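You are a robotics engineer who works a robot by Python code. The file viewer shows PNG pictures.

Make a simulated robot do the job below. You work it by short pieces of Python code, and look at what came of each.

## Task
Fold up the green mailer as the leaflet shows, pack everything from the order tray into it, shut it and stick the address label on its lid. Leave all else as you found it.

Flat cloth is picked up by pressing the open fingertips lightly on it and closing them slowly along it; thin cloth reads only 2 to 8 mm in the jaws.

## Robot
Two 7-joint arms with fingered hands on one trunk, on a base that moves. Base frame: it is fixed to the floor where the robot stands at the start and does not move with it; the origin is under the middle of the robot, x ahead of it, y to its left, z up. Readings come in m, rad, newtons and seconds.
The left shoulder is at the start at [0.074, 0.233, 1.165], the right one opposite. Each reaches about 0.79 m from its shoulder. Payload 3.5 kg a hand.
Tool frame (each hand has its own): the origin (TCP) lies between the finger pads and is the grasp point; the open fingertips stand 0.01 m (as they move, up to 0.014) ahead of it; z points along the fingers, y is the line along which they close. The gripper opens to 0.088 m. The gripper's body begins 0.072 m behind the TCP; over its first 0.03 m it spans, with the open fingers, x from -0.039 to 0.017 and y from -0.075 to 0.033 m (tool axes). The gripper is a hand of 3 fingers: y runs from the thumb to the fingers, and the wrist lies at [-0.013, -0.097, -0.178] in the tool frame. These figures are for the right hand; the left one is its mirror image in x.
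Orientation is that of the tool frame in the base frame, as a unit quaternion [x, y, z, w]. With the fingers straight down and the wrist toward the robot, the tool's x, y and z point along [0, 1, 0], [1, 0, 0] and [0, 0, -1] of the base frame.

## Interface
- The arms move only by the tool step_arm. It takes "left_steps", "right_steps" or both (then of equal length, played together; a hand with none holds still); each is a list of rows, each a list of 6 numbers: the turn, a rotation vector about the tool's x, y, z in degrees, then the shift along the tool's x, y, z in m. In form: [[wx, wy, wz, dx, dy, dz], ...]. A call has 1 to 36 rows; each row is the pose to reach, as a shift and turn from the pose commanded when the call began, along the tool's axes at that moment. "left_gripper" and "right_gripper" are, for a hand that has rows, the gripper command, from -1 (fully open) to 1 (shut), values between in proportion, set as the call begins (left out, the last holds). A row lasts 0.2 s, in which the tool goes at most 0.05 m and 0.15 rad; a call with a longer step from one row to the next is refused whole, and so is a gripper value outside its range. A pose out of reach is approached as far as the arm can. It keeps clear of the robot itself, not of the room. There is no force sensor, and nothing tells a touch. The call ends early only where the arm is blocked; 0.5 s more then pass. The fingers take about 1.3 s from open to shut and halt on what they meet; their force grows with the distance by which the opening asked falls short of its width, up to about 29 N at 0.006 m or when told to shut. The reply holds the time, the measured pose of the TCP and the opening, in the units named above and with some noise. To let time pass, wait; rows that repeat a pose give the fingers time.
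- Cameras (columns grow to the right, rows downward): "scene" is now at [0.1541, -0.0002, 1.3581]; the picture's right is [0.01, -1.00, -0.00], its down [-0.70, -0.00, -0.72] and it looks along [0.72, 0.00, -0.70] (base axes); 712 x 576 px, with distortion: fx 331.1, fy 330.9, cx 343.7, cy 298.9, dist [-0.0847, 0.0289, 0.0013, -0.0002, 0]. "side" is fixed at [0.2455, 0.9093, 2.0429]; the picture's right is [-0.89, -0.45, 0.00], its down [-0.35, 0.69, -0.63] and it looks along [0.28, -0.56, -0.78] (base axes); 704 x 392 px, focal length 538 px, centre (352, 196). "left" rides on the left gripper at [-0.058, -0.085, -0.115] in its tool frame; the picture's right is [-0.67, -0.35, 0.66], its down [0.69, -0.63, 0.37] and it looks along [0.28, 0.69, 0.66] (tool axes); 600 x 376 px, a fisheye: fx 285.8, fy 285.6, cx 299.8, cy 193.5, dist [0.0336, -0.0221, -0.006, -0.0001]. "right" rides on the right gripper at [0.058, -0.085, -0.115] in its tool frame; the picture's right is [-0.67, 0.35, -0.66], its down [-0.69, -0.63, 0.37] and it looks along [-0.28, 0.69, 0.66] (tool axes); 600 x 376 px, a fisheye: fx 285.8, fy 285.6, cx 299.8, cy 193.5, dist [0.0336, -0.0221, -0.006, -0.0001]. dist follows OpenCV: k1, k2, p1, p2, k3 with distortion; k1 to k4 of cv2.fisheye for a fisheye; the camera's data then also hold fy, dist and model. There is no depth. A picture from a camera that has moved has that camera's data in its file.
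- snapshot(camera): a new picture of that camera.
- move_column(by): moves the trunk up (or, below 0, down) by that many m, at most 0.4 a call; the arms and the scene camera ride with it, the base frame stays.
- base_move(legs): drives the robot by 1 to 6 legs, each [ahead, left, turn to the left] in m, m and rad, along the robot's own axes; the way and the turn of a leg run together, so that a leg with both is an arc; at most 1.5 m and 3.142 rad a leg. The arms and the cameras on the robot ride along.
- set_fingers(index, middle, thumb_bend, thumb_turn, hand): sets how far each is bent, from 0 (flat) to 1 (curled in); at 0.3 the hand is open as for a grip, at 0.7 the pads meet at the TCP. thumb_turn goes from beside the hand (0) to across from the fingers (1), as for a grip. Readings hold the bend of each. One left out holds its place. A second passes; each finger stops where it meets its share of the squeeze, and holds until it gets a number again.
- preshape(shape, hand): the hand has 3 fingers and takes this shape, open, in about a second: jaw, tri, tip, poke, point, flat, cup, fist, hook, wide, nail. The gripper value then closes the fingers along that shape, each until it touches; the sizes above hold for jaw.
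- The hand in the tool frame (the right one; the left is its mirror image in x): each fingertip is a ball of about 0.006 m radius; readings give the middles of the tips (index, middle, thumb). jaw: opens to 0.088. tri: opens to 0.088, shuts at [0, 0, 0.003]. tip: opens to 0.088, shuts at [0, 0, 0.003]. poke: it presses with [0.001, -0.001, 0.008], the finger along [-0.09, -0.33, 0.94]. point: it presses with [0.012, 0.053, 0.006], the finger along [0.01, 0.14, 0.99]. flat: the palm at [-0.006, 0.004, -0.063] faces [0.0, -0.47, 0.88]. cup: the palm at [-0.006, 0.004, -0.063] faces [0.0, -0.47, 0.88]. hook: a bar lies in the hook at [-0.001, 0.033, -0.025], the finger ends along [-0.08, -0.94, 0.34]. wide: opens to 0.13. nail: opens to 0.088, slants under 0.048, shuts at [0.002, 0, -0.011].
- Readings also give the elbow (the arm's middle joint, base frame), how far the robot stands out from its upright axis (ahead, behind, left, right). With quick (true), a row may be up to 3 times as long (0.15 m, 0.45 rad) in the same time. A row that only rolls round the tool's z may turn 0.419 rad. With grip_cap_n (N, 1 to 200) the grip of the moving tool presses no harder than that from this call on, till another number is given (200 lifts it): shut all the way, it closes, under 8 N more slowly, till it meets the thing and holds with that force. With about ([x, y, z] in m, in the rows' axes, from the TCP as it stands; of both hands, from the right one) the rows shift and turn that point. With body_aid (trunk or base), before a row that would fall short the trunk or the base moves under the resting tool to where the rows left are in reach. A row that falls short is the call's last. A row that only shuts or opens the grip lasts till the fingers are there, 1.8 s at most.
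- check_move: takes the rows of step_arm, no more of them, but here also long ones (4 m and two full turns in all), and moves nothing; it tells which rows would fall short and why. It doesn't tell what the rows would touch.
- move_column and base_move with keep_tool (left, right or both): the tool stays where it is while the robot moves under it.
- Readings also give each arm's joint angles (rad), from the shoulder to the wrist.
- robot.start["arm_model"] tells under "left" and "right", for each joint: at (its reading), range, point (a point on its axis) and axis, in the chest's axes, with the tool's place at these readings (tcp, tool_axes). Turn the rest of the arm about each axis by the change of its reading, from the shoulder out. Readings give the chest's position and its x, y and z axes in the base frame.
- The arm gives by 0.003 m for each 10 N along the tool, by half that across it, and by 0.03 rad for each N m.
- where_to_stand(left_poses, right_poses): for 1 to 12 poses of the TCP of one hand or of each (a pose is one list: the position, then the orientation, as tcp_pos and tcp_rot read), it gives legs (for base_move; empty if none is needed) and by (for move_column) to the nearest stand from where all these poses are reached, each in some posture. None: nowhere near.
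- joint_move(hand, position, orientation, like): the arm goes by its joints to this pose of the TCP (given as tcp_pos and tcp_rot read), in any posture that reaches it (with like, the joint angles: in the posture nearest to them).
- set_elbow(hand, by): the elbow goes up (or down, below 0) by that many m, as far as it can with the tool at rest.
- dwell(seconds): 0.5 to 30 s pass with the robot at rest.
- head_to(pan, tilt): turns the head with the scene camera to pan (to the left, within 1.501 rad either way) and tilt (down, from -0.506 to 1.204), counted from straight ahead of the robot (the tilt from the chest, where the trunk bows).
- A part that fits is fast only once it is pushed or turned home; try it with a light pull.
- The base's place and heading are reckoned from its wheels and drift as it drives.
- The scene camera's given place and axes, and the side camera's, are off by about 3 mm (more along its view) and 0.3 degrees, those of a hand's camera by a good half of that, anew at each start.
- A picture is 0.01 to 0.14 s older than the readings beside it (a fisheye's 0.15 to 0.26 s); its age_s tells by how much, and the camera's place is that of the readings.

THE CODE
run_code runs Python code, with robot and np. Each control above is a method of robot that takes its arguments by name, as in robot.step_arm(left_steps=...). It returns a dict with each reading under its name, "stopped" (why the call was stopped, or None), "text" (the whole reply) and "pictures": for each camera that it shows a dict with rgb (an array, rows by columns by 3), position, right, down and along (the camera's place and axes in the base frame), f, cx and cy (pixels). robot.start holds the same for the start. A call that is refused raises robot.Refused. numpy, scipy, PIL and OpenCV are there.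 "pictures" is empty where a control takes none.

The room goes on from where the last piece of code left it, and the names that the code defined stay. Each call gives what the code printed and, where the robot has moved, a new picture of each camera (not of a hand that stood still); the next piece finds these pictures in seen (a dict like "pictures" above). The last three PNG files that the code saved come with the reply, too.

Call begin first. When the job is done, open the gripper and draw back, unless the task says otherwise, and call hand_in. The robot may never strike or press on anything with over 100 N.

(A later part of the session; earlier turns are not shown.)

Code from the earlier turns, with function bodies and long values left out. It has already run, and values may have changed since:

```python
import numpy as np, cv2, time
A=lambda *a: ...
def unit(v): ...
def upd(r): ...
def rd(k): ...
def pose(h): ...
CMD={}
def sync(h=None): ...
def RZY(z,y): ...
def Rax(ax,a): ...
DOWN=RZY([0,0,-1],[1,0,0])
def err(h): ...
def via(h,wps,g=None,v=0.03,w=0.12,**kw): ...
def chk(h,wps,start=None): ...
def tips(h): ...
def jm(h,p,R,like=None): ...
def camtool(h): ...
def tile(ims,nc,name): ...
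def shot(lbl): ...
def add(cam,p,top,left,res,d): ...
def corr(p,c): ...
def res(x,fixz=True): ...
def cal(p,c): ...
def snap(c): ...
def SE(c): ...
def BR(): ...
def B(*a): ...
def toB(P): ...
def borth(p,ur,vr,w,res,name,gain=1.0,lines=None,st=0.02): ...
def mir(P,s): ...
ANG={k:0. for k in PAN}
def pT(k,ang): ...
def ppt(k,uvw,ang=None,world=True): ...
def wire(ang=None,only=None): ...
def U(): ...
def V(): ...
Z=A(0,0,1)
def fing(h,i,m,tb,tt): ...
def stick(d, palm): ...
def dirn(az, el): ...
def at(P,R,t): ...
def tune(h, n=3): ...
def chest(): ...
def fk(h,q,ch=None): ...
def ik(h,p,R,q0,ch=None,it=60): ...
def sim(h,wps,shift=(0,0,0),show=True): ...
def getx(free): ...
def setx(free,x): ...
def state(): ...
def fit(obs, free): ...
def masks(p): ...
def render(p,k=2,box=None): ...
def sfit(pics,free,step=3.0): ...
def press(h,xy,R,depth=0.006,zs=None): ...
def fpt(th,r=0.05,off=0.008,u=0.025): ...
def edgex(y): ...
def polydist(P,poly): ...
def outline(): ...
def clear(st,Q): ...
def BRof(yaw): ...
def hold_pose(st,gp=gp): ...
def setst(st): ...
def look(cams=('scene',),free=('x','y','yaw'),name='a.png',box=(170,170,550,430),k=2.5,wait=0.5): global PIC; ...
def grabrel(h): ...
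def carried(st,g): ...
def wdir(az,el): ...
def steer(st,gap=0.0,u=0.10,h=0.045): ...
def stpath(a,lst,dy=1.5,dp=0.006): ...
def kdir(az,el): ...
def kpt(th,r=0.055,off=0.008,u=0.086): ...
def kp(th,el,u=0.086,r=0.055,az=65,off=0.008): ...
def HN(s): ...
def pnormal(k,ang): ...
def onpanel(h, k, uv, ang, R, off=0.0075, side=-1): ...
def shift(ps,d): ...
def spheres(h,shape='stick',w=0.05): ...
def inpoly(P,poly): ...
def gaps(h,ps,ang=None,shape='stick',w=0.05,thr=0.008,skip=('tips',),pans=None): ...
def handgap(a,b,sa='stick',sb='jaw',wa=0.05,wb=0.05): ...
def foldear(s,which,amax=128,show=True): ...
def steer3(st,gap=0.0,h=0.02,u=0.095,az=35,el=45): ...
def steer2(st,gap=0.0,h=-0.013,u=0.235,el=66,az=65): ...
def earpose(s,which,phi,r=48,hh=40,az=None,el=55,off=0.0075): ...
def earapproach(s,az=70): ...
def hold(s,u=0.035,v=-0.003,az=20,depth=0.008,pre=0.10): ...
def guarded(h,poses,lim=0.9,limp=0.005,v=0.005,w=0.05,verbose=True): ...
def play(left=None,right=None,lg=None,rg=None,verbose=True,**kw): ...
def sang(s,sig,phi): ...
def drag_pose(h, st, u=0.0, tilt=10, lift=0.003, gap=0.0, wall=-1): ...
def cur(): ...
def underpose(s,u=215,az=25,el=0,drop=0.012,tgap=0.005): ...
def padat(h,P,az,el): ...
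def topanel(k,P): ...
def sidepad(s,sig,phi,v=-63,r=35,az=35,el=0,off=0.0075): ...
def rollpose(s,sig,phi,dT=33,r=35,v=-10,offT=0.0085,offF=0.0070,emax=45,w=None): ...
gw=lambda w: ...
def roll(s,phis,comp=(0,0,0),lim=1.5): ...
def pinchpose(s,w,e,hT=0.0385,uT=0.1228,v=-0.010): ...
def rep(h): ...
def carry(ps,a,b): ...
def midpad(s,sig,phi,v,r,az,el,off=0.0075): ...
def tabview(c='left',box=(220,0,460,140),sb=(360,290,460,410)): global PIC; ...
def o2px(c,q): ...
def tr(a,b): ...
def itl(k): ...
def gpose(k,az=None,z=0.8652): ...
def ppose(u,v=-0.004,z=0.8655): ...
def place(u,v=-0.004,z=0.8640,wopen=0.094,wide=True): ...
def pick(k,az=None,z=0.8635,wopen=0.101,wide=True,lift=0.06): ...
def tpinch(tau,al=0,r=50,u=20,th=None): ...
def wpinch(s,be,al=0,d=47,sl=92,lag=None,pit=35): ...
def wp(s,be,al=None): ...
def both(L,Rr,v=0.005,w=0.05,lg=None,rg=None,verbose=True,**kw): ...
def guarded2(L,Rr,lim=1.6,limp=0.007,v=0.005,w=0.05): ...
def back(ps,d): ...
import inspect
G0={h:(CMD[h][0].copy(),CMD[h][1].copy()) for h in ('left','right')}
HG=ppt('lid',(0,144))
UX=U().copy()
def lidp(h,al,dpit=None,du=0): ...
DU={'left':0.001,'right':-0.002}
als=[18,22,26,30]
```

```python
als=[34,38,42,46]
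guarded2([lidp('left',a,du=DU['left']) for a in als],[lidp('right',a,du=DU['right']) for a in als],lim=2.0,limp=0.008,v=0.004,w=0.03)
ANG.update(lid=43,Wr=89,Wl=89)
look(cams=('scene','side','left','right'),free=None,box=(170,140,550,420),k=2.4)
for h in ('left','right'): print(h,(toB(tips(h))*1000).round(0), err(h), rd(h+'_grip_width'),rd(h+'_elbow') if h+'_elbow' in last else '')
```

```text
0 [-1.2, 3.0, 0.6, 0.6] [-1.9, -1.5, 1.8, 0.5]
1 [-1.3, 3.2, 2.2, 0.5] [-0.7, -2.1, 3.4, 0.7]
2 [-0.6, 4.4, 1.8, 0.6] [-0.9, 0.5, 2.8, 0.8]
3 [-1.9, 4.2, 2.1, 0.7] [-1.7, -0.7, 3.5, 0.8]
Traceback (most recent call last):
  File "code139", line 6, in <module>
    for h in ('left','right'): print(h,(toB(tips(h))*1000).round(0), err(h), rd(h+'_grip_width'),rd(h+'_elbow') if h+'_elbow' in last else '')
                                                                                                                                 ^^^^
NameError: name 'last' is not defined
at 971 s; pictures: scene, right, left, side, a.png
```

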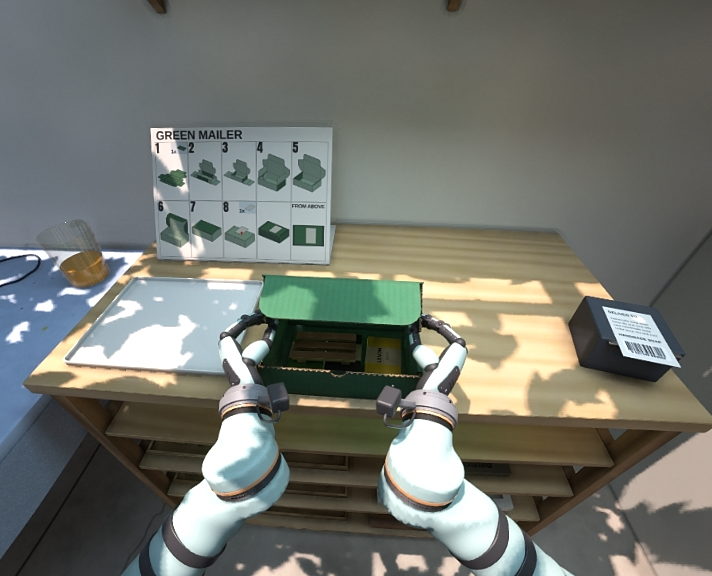

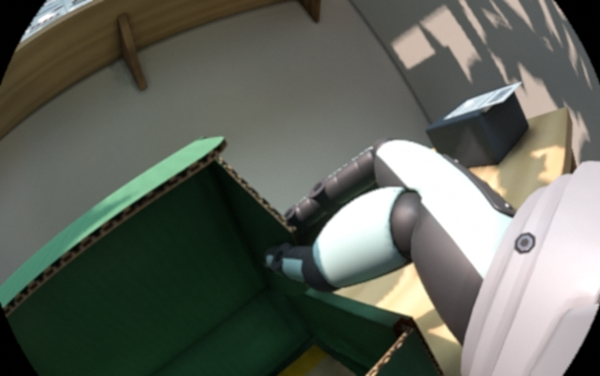

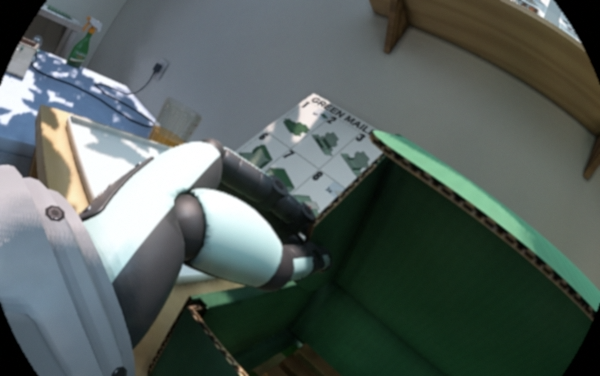

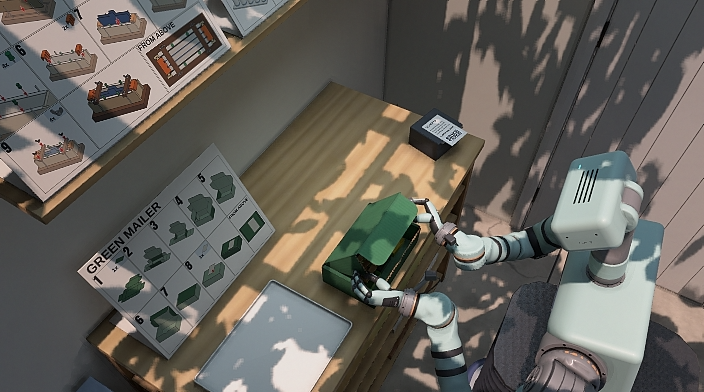

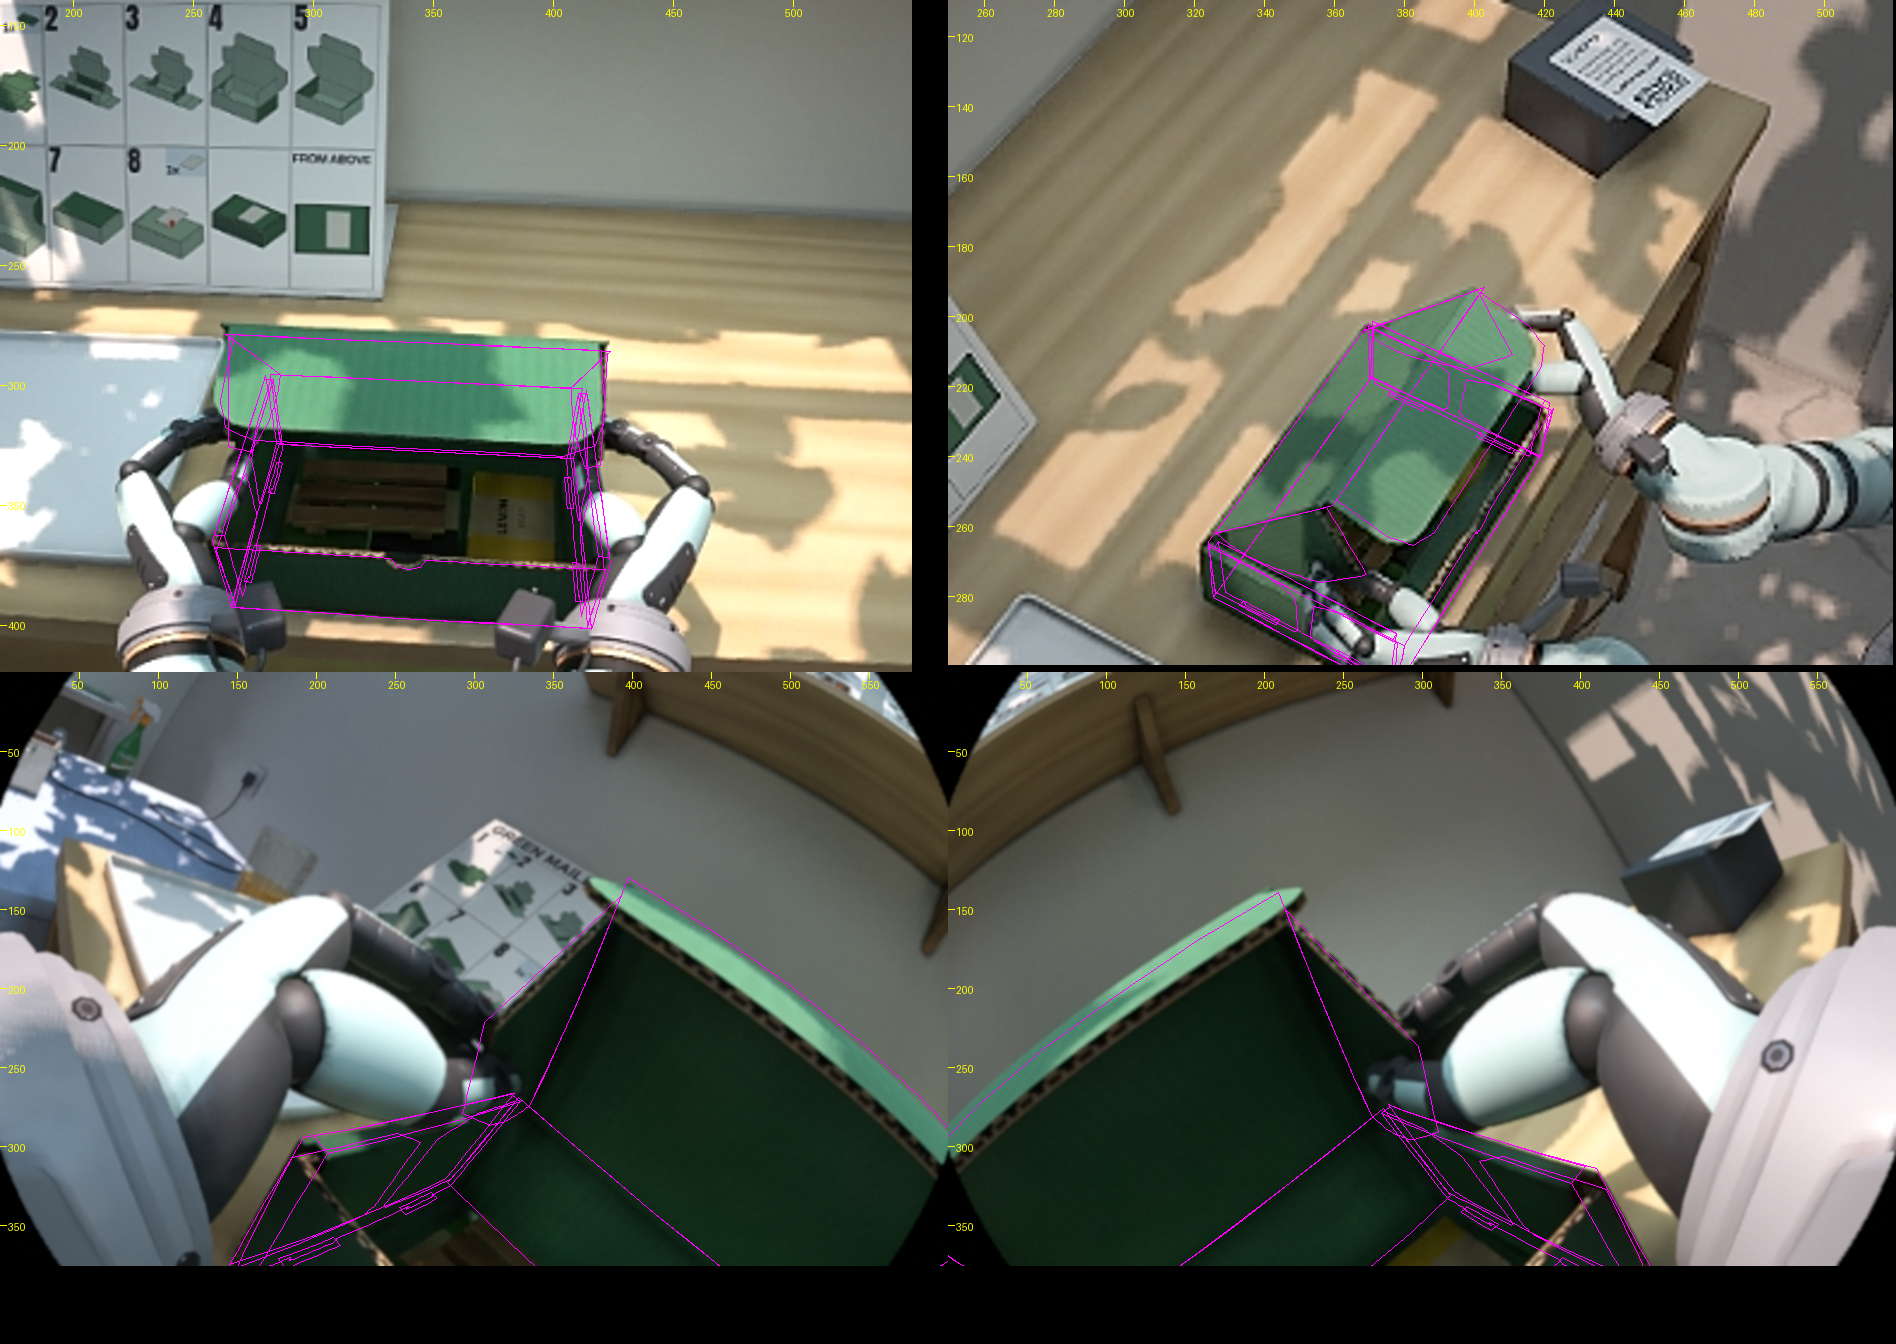

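```python
for h in ('left','right'): print(h,(toB(tips(h))*1000).round(0), err(h), rd(h+'_grip_width'), CMD[h][1][:,2].round(2))
def lidp2(h,al): return lidp(h,al,dpit=13.5+(al-46)*1.0,du=DU[h])
for a in (46,50,54,58):
    ang={'lid':a-4,'Wr':88,'Wl':88}
    print(a,[gaps(h,lidp2(h,a),ang,'jaw',0.002,0.03,skip=(),pans=['F','Sr','Sl','Rr','Rl','Ir','Il','T','lid']) for h in ('left','right')], (toB(lidp2('right',a)[0])*1000).round(0))
for h in ('left','right'):
    ps=lidp2(h,54)
    print(h,chk(h,[lidp2(h,50),ps,(ps[0]-V()*0.04,ps[1]),(ps[0]-V()*0.07,ps[1])]))
print(rep('left'),rep('right'))
```

```text
left [[-110.  -16.  113.]
 [-112.  -14.   99.]
 [-101.  -20.  106.]] (array([-0.002 ,  0.0042,  0.002 ]), array([-0.578 , -0.2222,  0.2217])) 0.0001 [ 0.9  -0.44 -0.04]
right [[110. -12. 118.]
 [111. -11. 105.]
 [ 99. -19. 110.]] (array([-0.0017, -0.0007,  0.0034]), array([-0.0099, -0.4509, -0.4724])) 0.0 [ 0.94  0.34 -0.05]
46 [['thumb/F 24', 'tips/Sl 22', 'tips/Rl 21', 'tips/Il 21'], ['flange/F 26', 'tips/Sr 25', 'tips/Rr 25', 'tips/Ir 25']] [106. -15. 109.]
50 [['thumb/F 18', 'tips/Sl 16', 'tips/Rl 15', 'tips/Il 15'], ['thumb/F 21', 'tips/Sr 19', 'tips/Rr 18', 'tips/Ir 19']] [106. -18. 102.]
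54 [['thumb/F 11', 'tips/Sl 9', 'tips/Rl 8', 'tips/Il 8'], ['thumb/F 15', 'tips/Sr 12', 'tips/Rr 12', 'tips/Ir 12']] [106. -20.  96.]
58 [['thumb/F 4', 'tips/Sl 3', 'tips/Rl 1', 'tips/Il 1'], ['thumb/F 8', 'tips/Sr 6', 'tips/Rr 5', 'tips/Ir 6']] [106. -21.  89.]
left every row is in reach
left fingertips at the last pose, as now bent (base frame): [[0.459, 0.326, 0.95], [0.46, 0.328, 0.936], [0.453, 0.317, 0.942]]
right every row is in reach
right fingertips at the last pose, as now bent (base frame): [[0.448, 0.109, 0.952], [0.448, 0.108, 0.939], [0.442, 0.12, 0.945]]
left w 0.0001 [-2.   4.2  2. ] [-0.6 -0.2  0.2] [[-109.7, -16.1, 113.3], [-111.7, -14.3, 99.2], [-101.2, -20.4, 106.4]] [0.7, 0.7, 0.7, 1.0]
right w 0.0000 [-1.7 -0.7  3.4] [-0.  -0.5 -0.5] [[109.6, -12.0, 118.0], [111.4, -10.6, 104.5], [99.5, -18.9, 110.4]] [0.7, 0.7, 0.68, 1.0]
None None
at 971 s; pictures: scene, side
```

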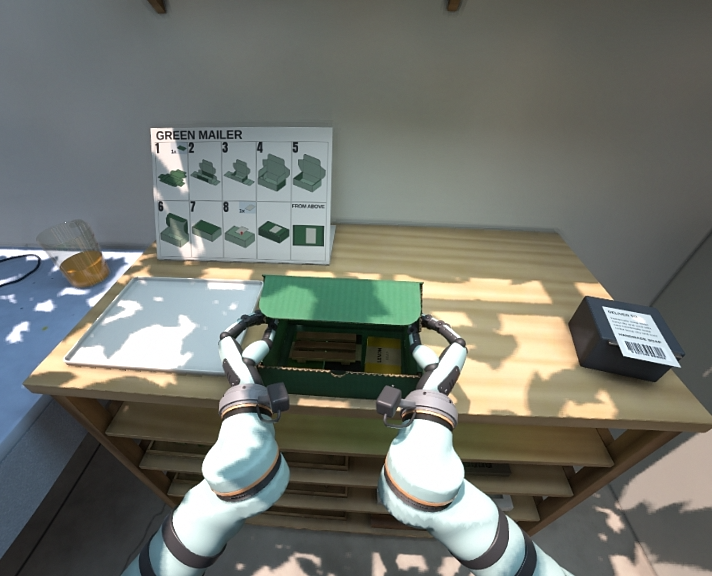

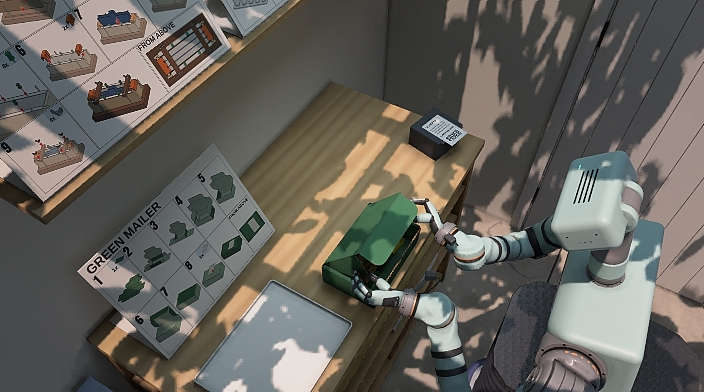

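```python
als=[50,54]
ok=guarded2([lidp2('left',a) for a in als],[lidp2('right',a) for a in als],lim=2.0,limp=0.008,v=0.004,w=0.03)
if ok:
    upd(robot.dwell(seconds=1.0))
    L0,R0=CMD['left'],CMD['right']
    play(left=[L0]*5,right=[R0]*5,lg=gw(0.022),rg=gw(0.022))
ANG.update(lid=50,Wr=87,Wl=87)
look(cams=('scene','side','left','right'),free=None,box=(170,140,550,420),k=2.4)
rep('left');rep('right')
```

```text
0 [-1.4, 3.8, 2.0, 0.5] [0.5, 0.1, 2.6, 0.7]
1 [-1.5, 5.4, 2.0, 0.5] [-0.4, 0.1, 2.8, 0.8]
left at [0.5243 0.3191 0.9442] err mm [0.5 3.3 0.9] deg [-0.4  0.  -0.2] w 0.021
right at [0.5124 0.1077 0.9461] err mm [ 0.6  0.9 -0.8] deg [-0.2  0.1 -0.3] w 0.0207
left w 0.0210 [0.5 3.3 0.9] [-0.4  0.  -0.2] [[-119.5, -12.3, 101.9], [-121.4, -12.7, 88.1], [-89.5, -26.4, 89.7]] [0.6, 0.6, 0.61, 1.0]
right w 0.0207 [ 0.6  0.9 -0.8] [-0.2  0.1 -0.3] [[117.7, -9.2, 103.7], [121.1, -8.5, 90.0], [88.3, -23.6, 90.9]] [0.6, 0.6, 0.6, 1.0]
at 976 s; pictures: scene, right, left, side, a.png
```

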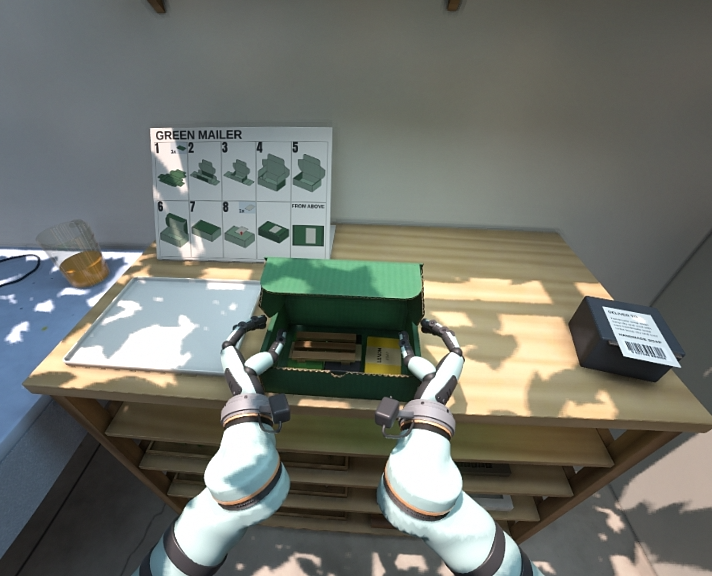

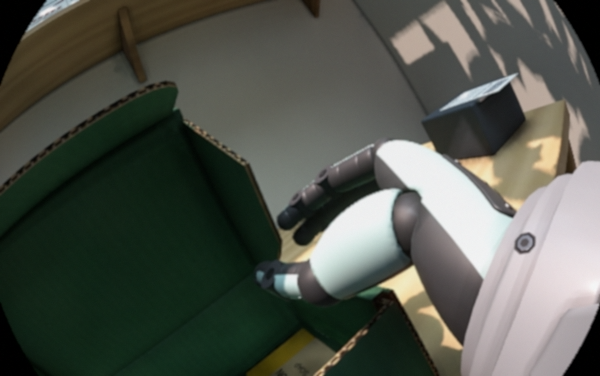

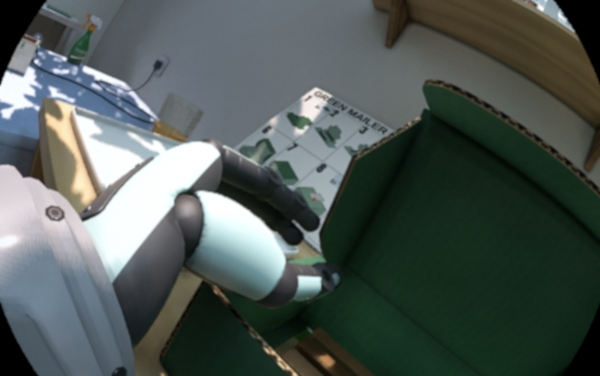

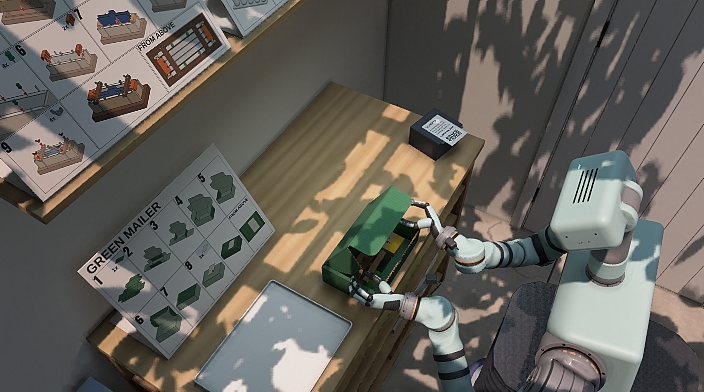

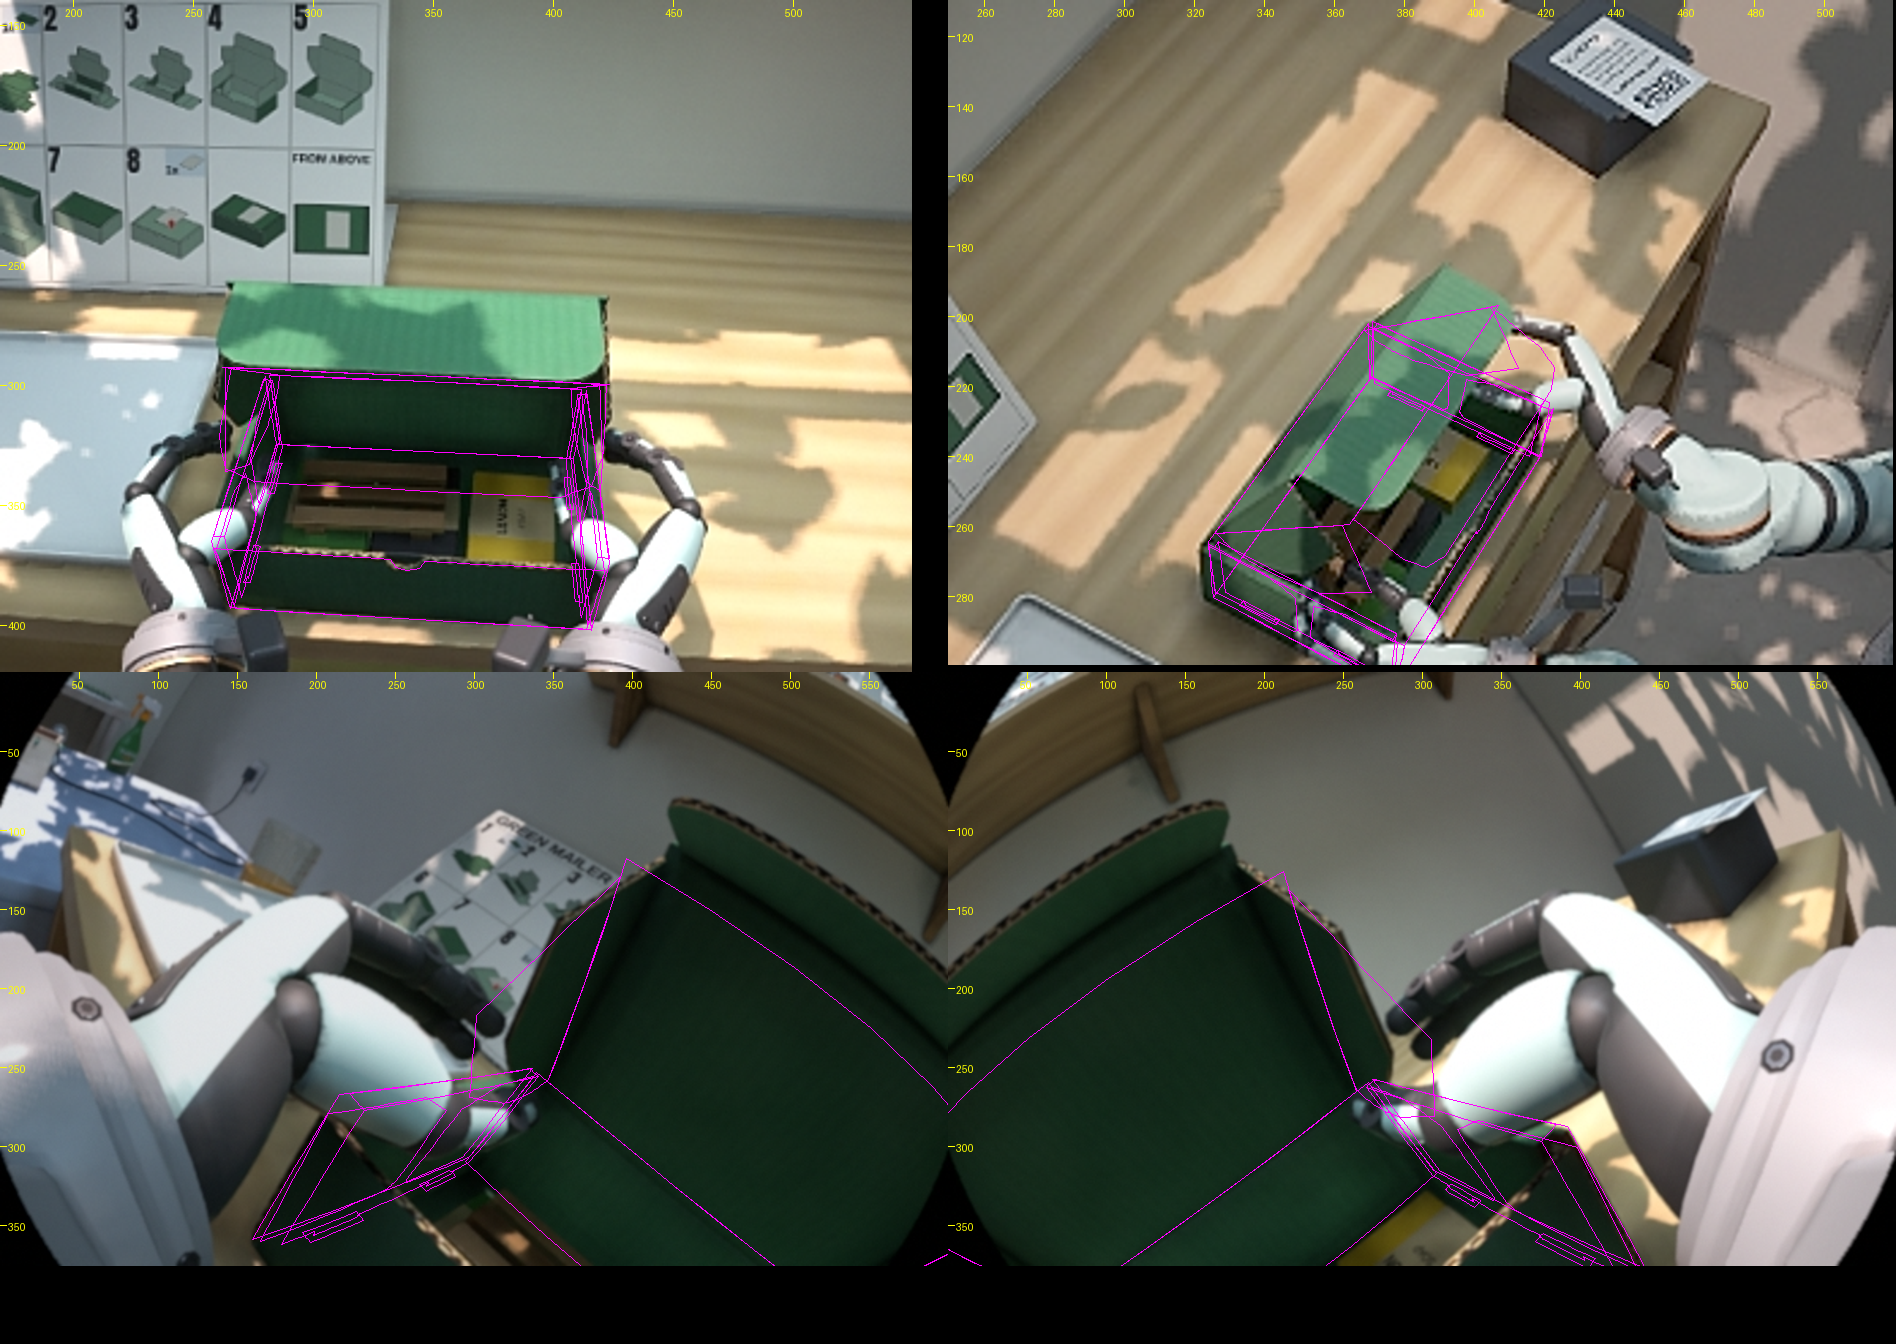

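```python
ANG.update(lid=31,Wr=83,Wl=83)
L0,R0=CMD['left'],CMD['right']
def sh(ps,du,dv,dz): return (ps[0]+U()*du+V()*dv+Z*dz,ps[1])
Lw=[sh(L0,0,-0.02,0.006),sh(L0,-0.005,-0.06,0.015),sh(L0,-0.06,-0.075,0.04)]
Rw=[sh(R0,0,-0.02,0.006),sh(R0,0.005,-0.06,0.015),sh(R0,0.06,-0.075,0.04)]
print(chk('left',Lw),chk('right',Rw))
both(Lw,Rw,v=0.012,w=0.05)
look(cams=('scene','side','left','right'),free=('x','y','yaw','lid','T'),box=(170,140,550,420),k=2.4)
print(cur(),ANG)
```

```text
every row is in reach
left fingertips at the last pose, as now bent (base frame): [[0.464, 0.396, 0.992], [0.464, 0.399, 0.978], [0.448, 0.366, 0.979]] every row is in reach
right fingertips at the last pose, as now bent (base frame): [[0.443, 0.04, 0.996], [0.443, 0.037, 0.982], [0.43, 0.071, 0.983]]
left at [0.4521 0.3841 0.9839] err mm [-1.   3.3  0.6] deg [-0.3  0.2 -0.2] w 0.0209
right at [0.4348 0.0519 0.9866] err mm [ 2.  -0.3 -0.3] deg [-0.4  0.1  0.1] w 0.0207
o [0.5406 0.2142 0.851 ] yaw -4.2 F=86 K=88 lid=31 T=66 eFr=90 eKr=90 Sr=90 Rr=90 Ir=90 Wr=83 eFl=90 eKl=90 Sl=90 Rl=90 Il=90 Wl=83
(np.float64(0.5406319198392306), np.float64(0.21418712329412998), -4.187231568240742) {'base': 0.0, 'F': 86, 'K': 87.75839608557287, 'lid': 30.561542063726037, 'T': 65.50529417417619, 'eFr': 90, 'eKr': 90, 'Sr': 90, 'Rr': 90.0, 'Ir': 90.0, 'Wr': 83, 'eFl': 90, 'eKl': 90, 'Sl': 90, 'Rl': 90.0, 'Il': 90.0, 'Wl': 83}
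at 979 s; pictures: scene, right, left, side, a.png
```

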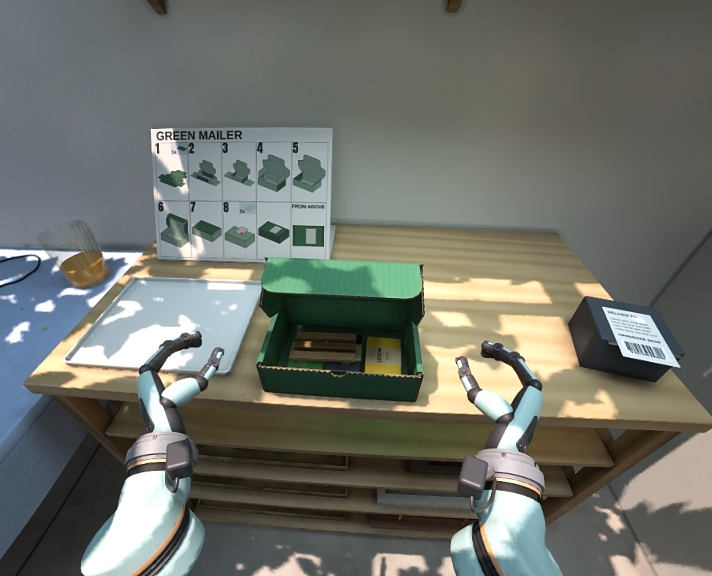

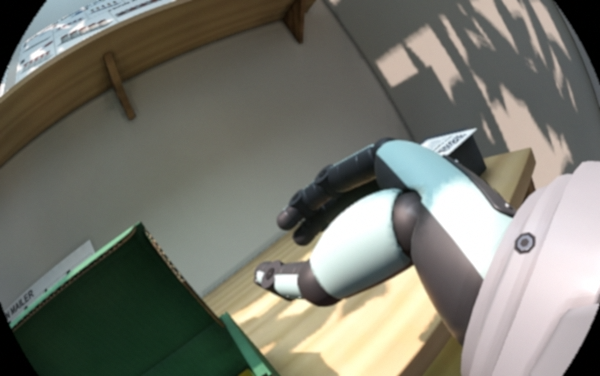

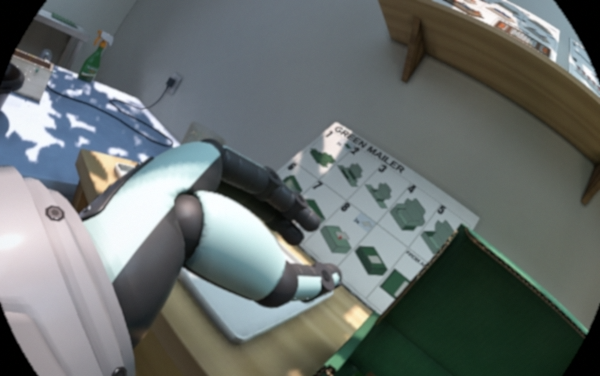

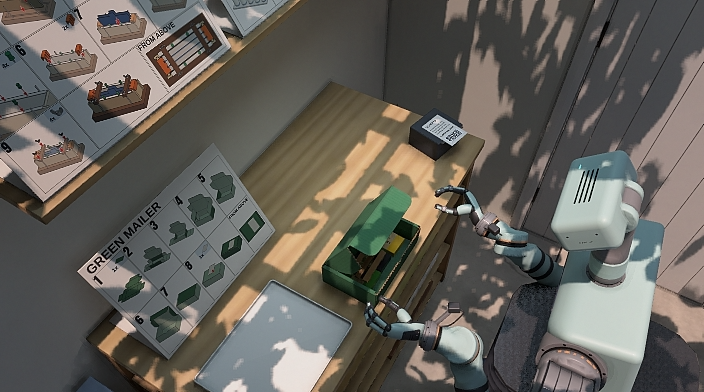

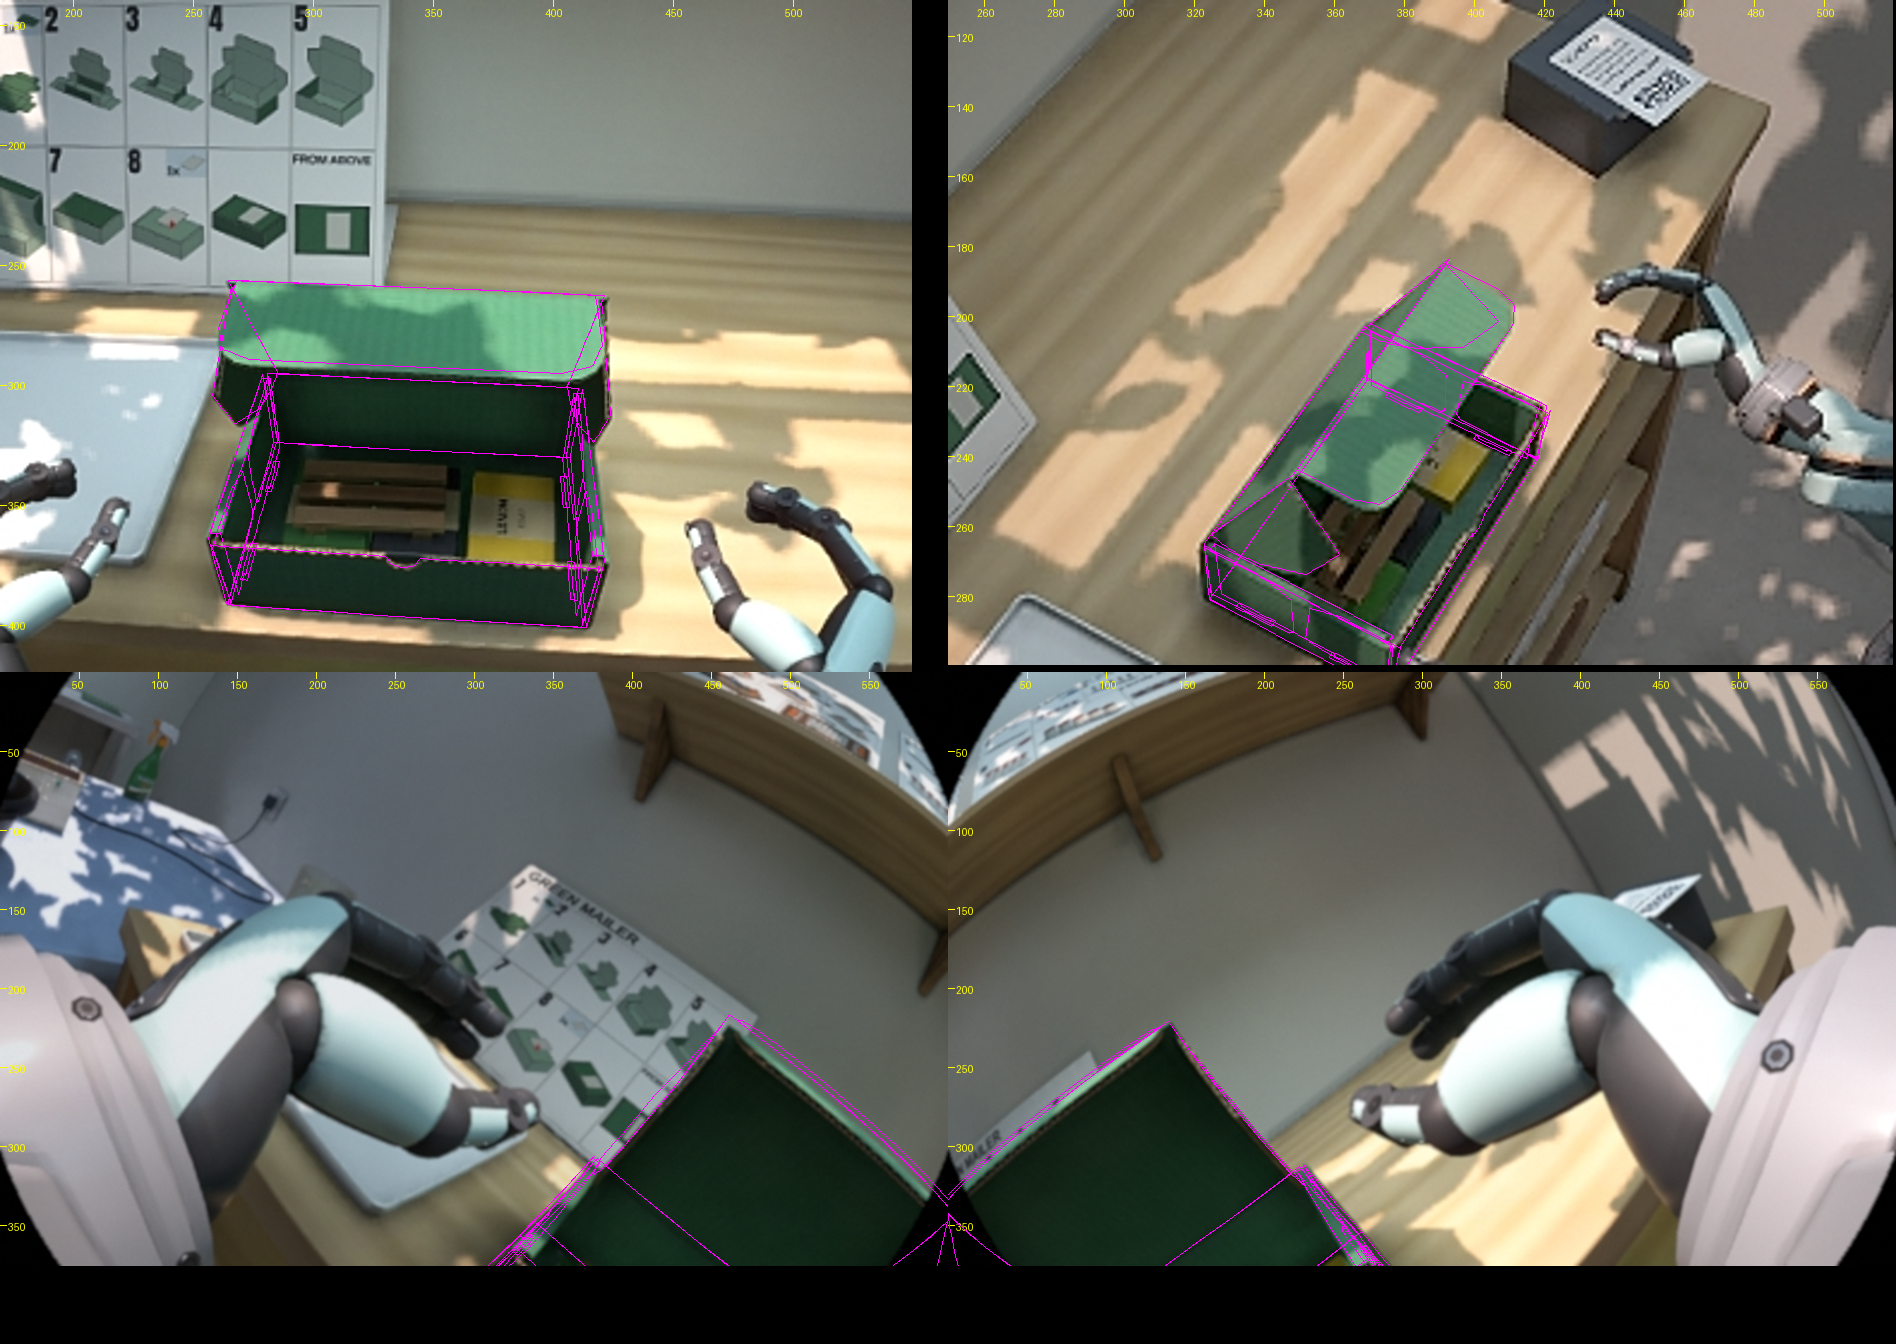

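```python
upd(robot.move_column(by=0.06)); sync('left'); sync('right')
print(pose('left')[0],pose('right')[0])
p,R=CMD['right']
Rm=RZY(unit(A(1,0.15,-0.5)),A(0,-0.7,0.7))
W=[(A(0.45,0.0,1.06),Rm),(A(0.47,0.0,1.06),RZY(unit(A(0.5,0,-0.87)),A(1,0,0))),(A(0.48,0.0,1.06),DOWN)]
print(chk('right',W))
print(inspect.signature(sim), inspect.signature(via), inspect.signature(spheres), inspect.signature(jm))
print([k for k in robot.start.keys()])
print(np.round(rd('right_joint_pos') if 'right_joint_pos' in robot.start else 0,2))
```

```text
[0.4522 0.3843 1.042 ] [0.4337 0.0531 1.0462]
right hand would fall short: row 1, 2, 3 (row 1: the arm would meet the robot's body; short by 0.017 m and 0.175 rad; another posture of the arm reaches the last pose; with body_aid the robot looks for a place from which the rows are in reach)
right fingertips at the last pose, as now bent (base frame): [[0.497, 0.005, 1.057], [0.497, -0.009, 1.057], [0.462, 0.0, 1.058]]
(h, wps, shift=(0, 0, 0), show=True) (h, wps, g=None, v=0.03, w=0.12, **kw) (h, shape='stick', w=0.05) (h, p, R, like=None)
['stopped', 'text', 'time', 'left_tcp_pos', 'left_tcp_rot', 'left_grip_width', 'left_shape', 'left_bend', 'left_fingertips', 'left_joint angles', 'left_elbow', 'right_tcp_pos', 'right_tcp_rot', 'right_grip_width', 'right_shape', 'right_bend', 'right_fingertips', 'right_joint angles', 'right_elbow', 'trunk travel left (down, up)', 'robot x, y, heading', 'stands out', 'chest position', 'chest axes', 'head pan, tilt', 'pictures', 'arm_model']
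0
at 981 s; pictures: scene, right, left, side
```

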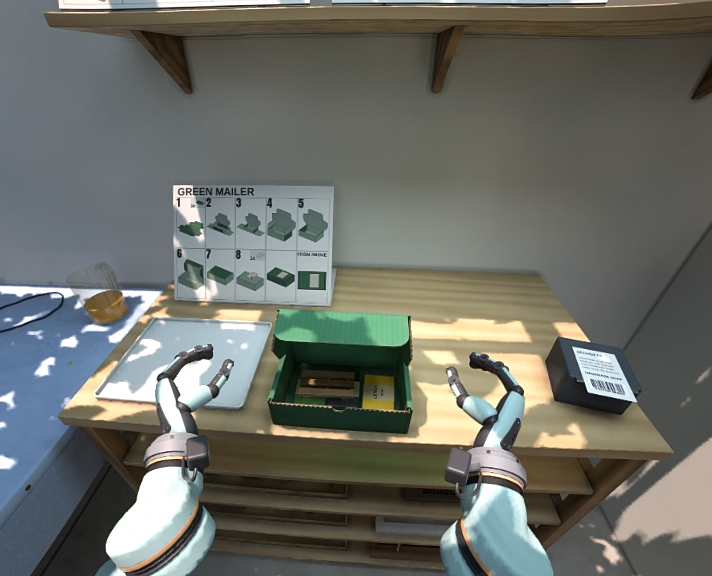

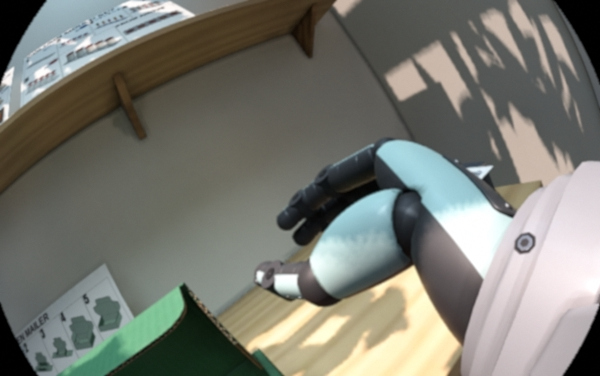

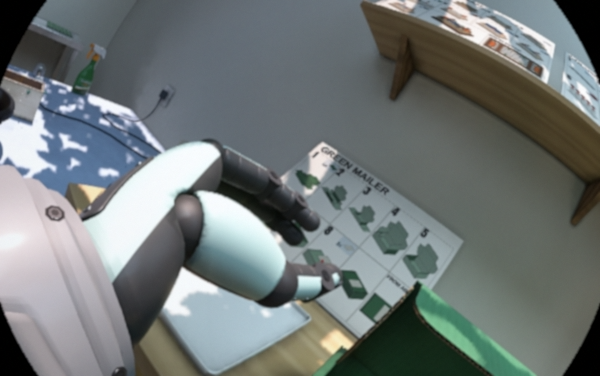

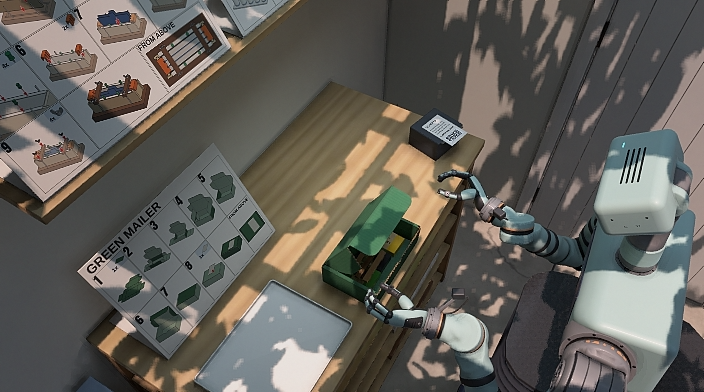

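```python
print(np.round(rd('right_joint angles'),2), rd('right_elbow'), rd('chest position'))
p,R=CMD['right']
def Rt(t): 
    t=np.radians(t); return RZY(-Z*np.cos(t)+V()*np.sin(t),V()*np.cos(t)+Z*np.sin(t))
cands=[[(A(0.52,-0.03,1.06),R),(A(0.56,-0.03,1.06),RZY(unit(A(0.7,0.2,-0.7)),A(0.3,-1,0))),(A(0.55,-0.02,1.06),RZY(unit(A(0.3,0,-0.95)),A(1,-0.7,0))),(A(0.53,0.0,1.08),Rt(0))],
       [(A(0.54,-0.03,1.06),R),(A(0.58,-0.03,1.06),Rm),(A(0.56,-0.02,1.06),Rt(35)),(A(0.53,0.0,1.08),Rt(0))]]
for W in cands:
    print(chk('right',W+[(B(A(0,0.0,0.24)),Rt(-15)),(B(A(0,0.0,0.18)),Rt(-30))]))
```

```text
[ 0.09  0.16 -0.52  2.44 -0.7  -1.23  2.44] [0.0505, -0.0588, 0.8453] [-0.0046, 0.2131, 1.1525]
every row is in reach
right fingertips at the last pose, as now bent (base frame): [[0.554, 0.218, 1.02], [0.553, 0.204, 1.02], [0.524, 0.215, 1.039]]
every row is in reach
right fingertips at the last pose, as now bent (base frame): [[0.554, 0.218, 1.02], [0.553, 0.204, 1.02], [0.524, 0.215, 1.039]]
at 981 s; pictures: scene, side
```

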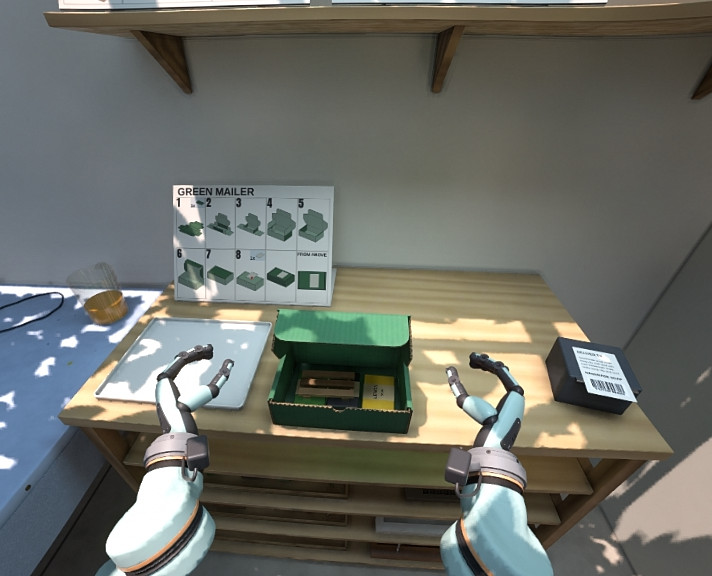

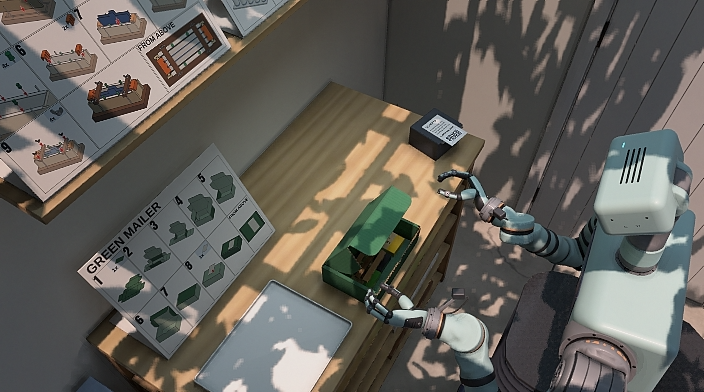

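```python
W=cands[0]
for ps in W: print(gaps('right',ps,None,'jaw',0.022,0.04,skip=()))
via('right',W,v=0.025,w=0.1)
JT={}
for w in (0.085,0.078,0.072,0.066,0.060,0.054,0.048):
    play(right=[CMD['right']]*4,rg=gw(w),verbose=False,grip_cap_n=12)
    p,R=pose('right'); JT[w]=(tips('right')-p)@R
    print(w,rd('right_grip_width'),(JT[w]*1000).round(1).tolist())
print(np.round(rd('right_joint angles'),2), rd('right_elbow'))
```

```text
[]
[]
[]
[]
right at [0.5298 0.0003 1.0814] err mm [-0.2  0.3  1.4] deg [ 0.2 -0.2  0.1] w 0.0207
0.085 0.0854 [[5.0, 47.9, 3.4], [-8.7, 48.9, 3.3], [0.5, -49.2, 1.7]]
0.078 0.0788 [[4.6, 45.1, 2.9], [-9.3, 45.1, 3.0], [0.6, -46.3, 3.2]]
0.072 0.0723 [[5.3, 41.7, 3.5], [-9.1, 41.8, 3.2], [0.2, -42.5, 2.8]]
0.066 0.0683 [[5.1, 37.4, 4.8], [-9.0, 38.9, 2.4], [-0.4, -40.5, 3.0]]
0.06 0.0587 [[4.6, 35.9, 4.3], [-8.9, 35.3, 2.9], [0.4, -36.9, 1.5]]
0.054 0.0532 [[4.6, 32.6, 2.5], [-9.1, 33.2, 3.2], [0.2, -33.3, 1.9]]
0.048 0.048 [[4.6, 29.9, 2.5], [-8.5, 30.3, 3.6], [-0.3, -31.3, 1.1]]
[ 1.22 -0.19  0.54  1.9   0.79 -2.88  0.97] [0.3013, 0.0802, 1.0183]
at 998 s; pictures: scene, right, side
```

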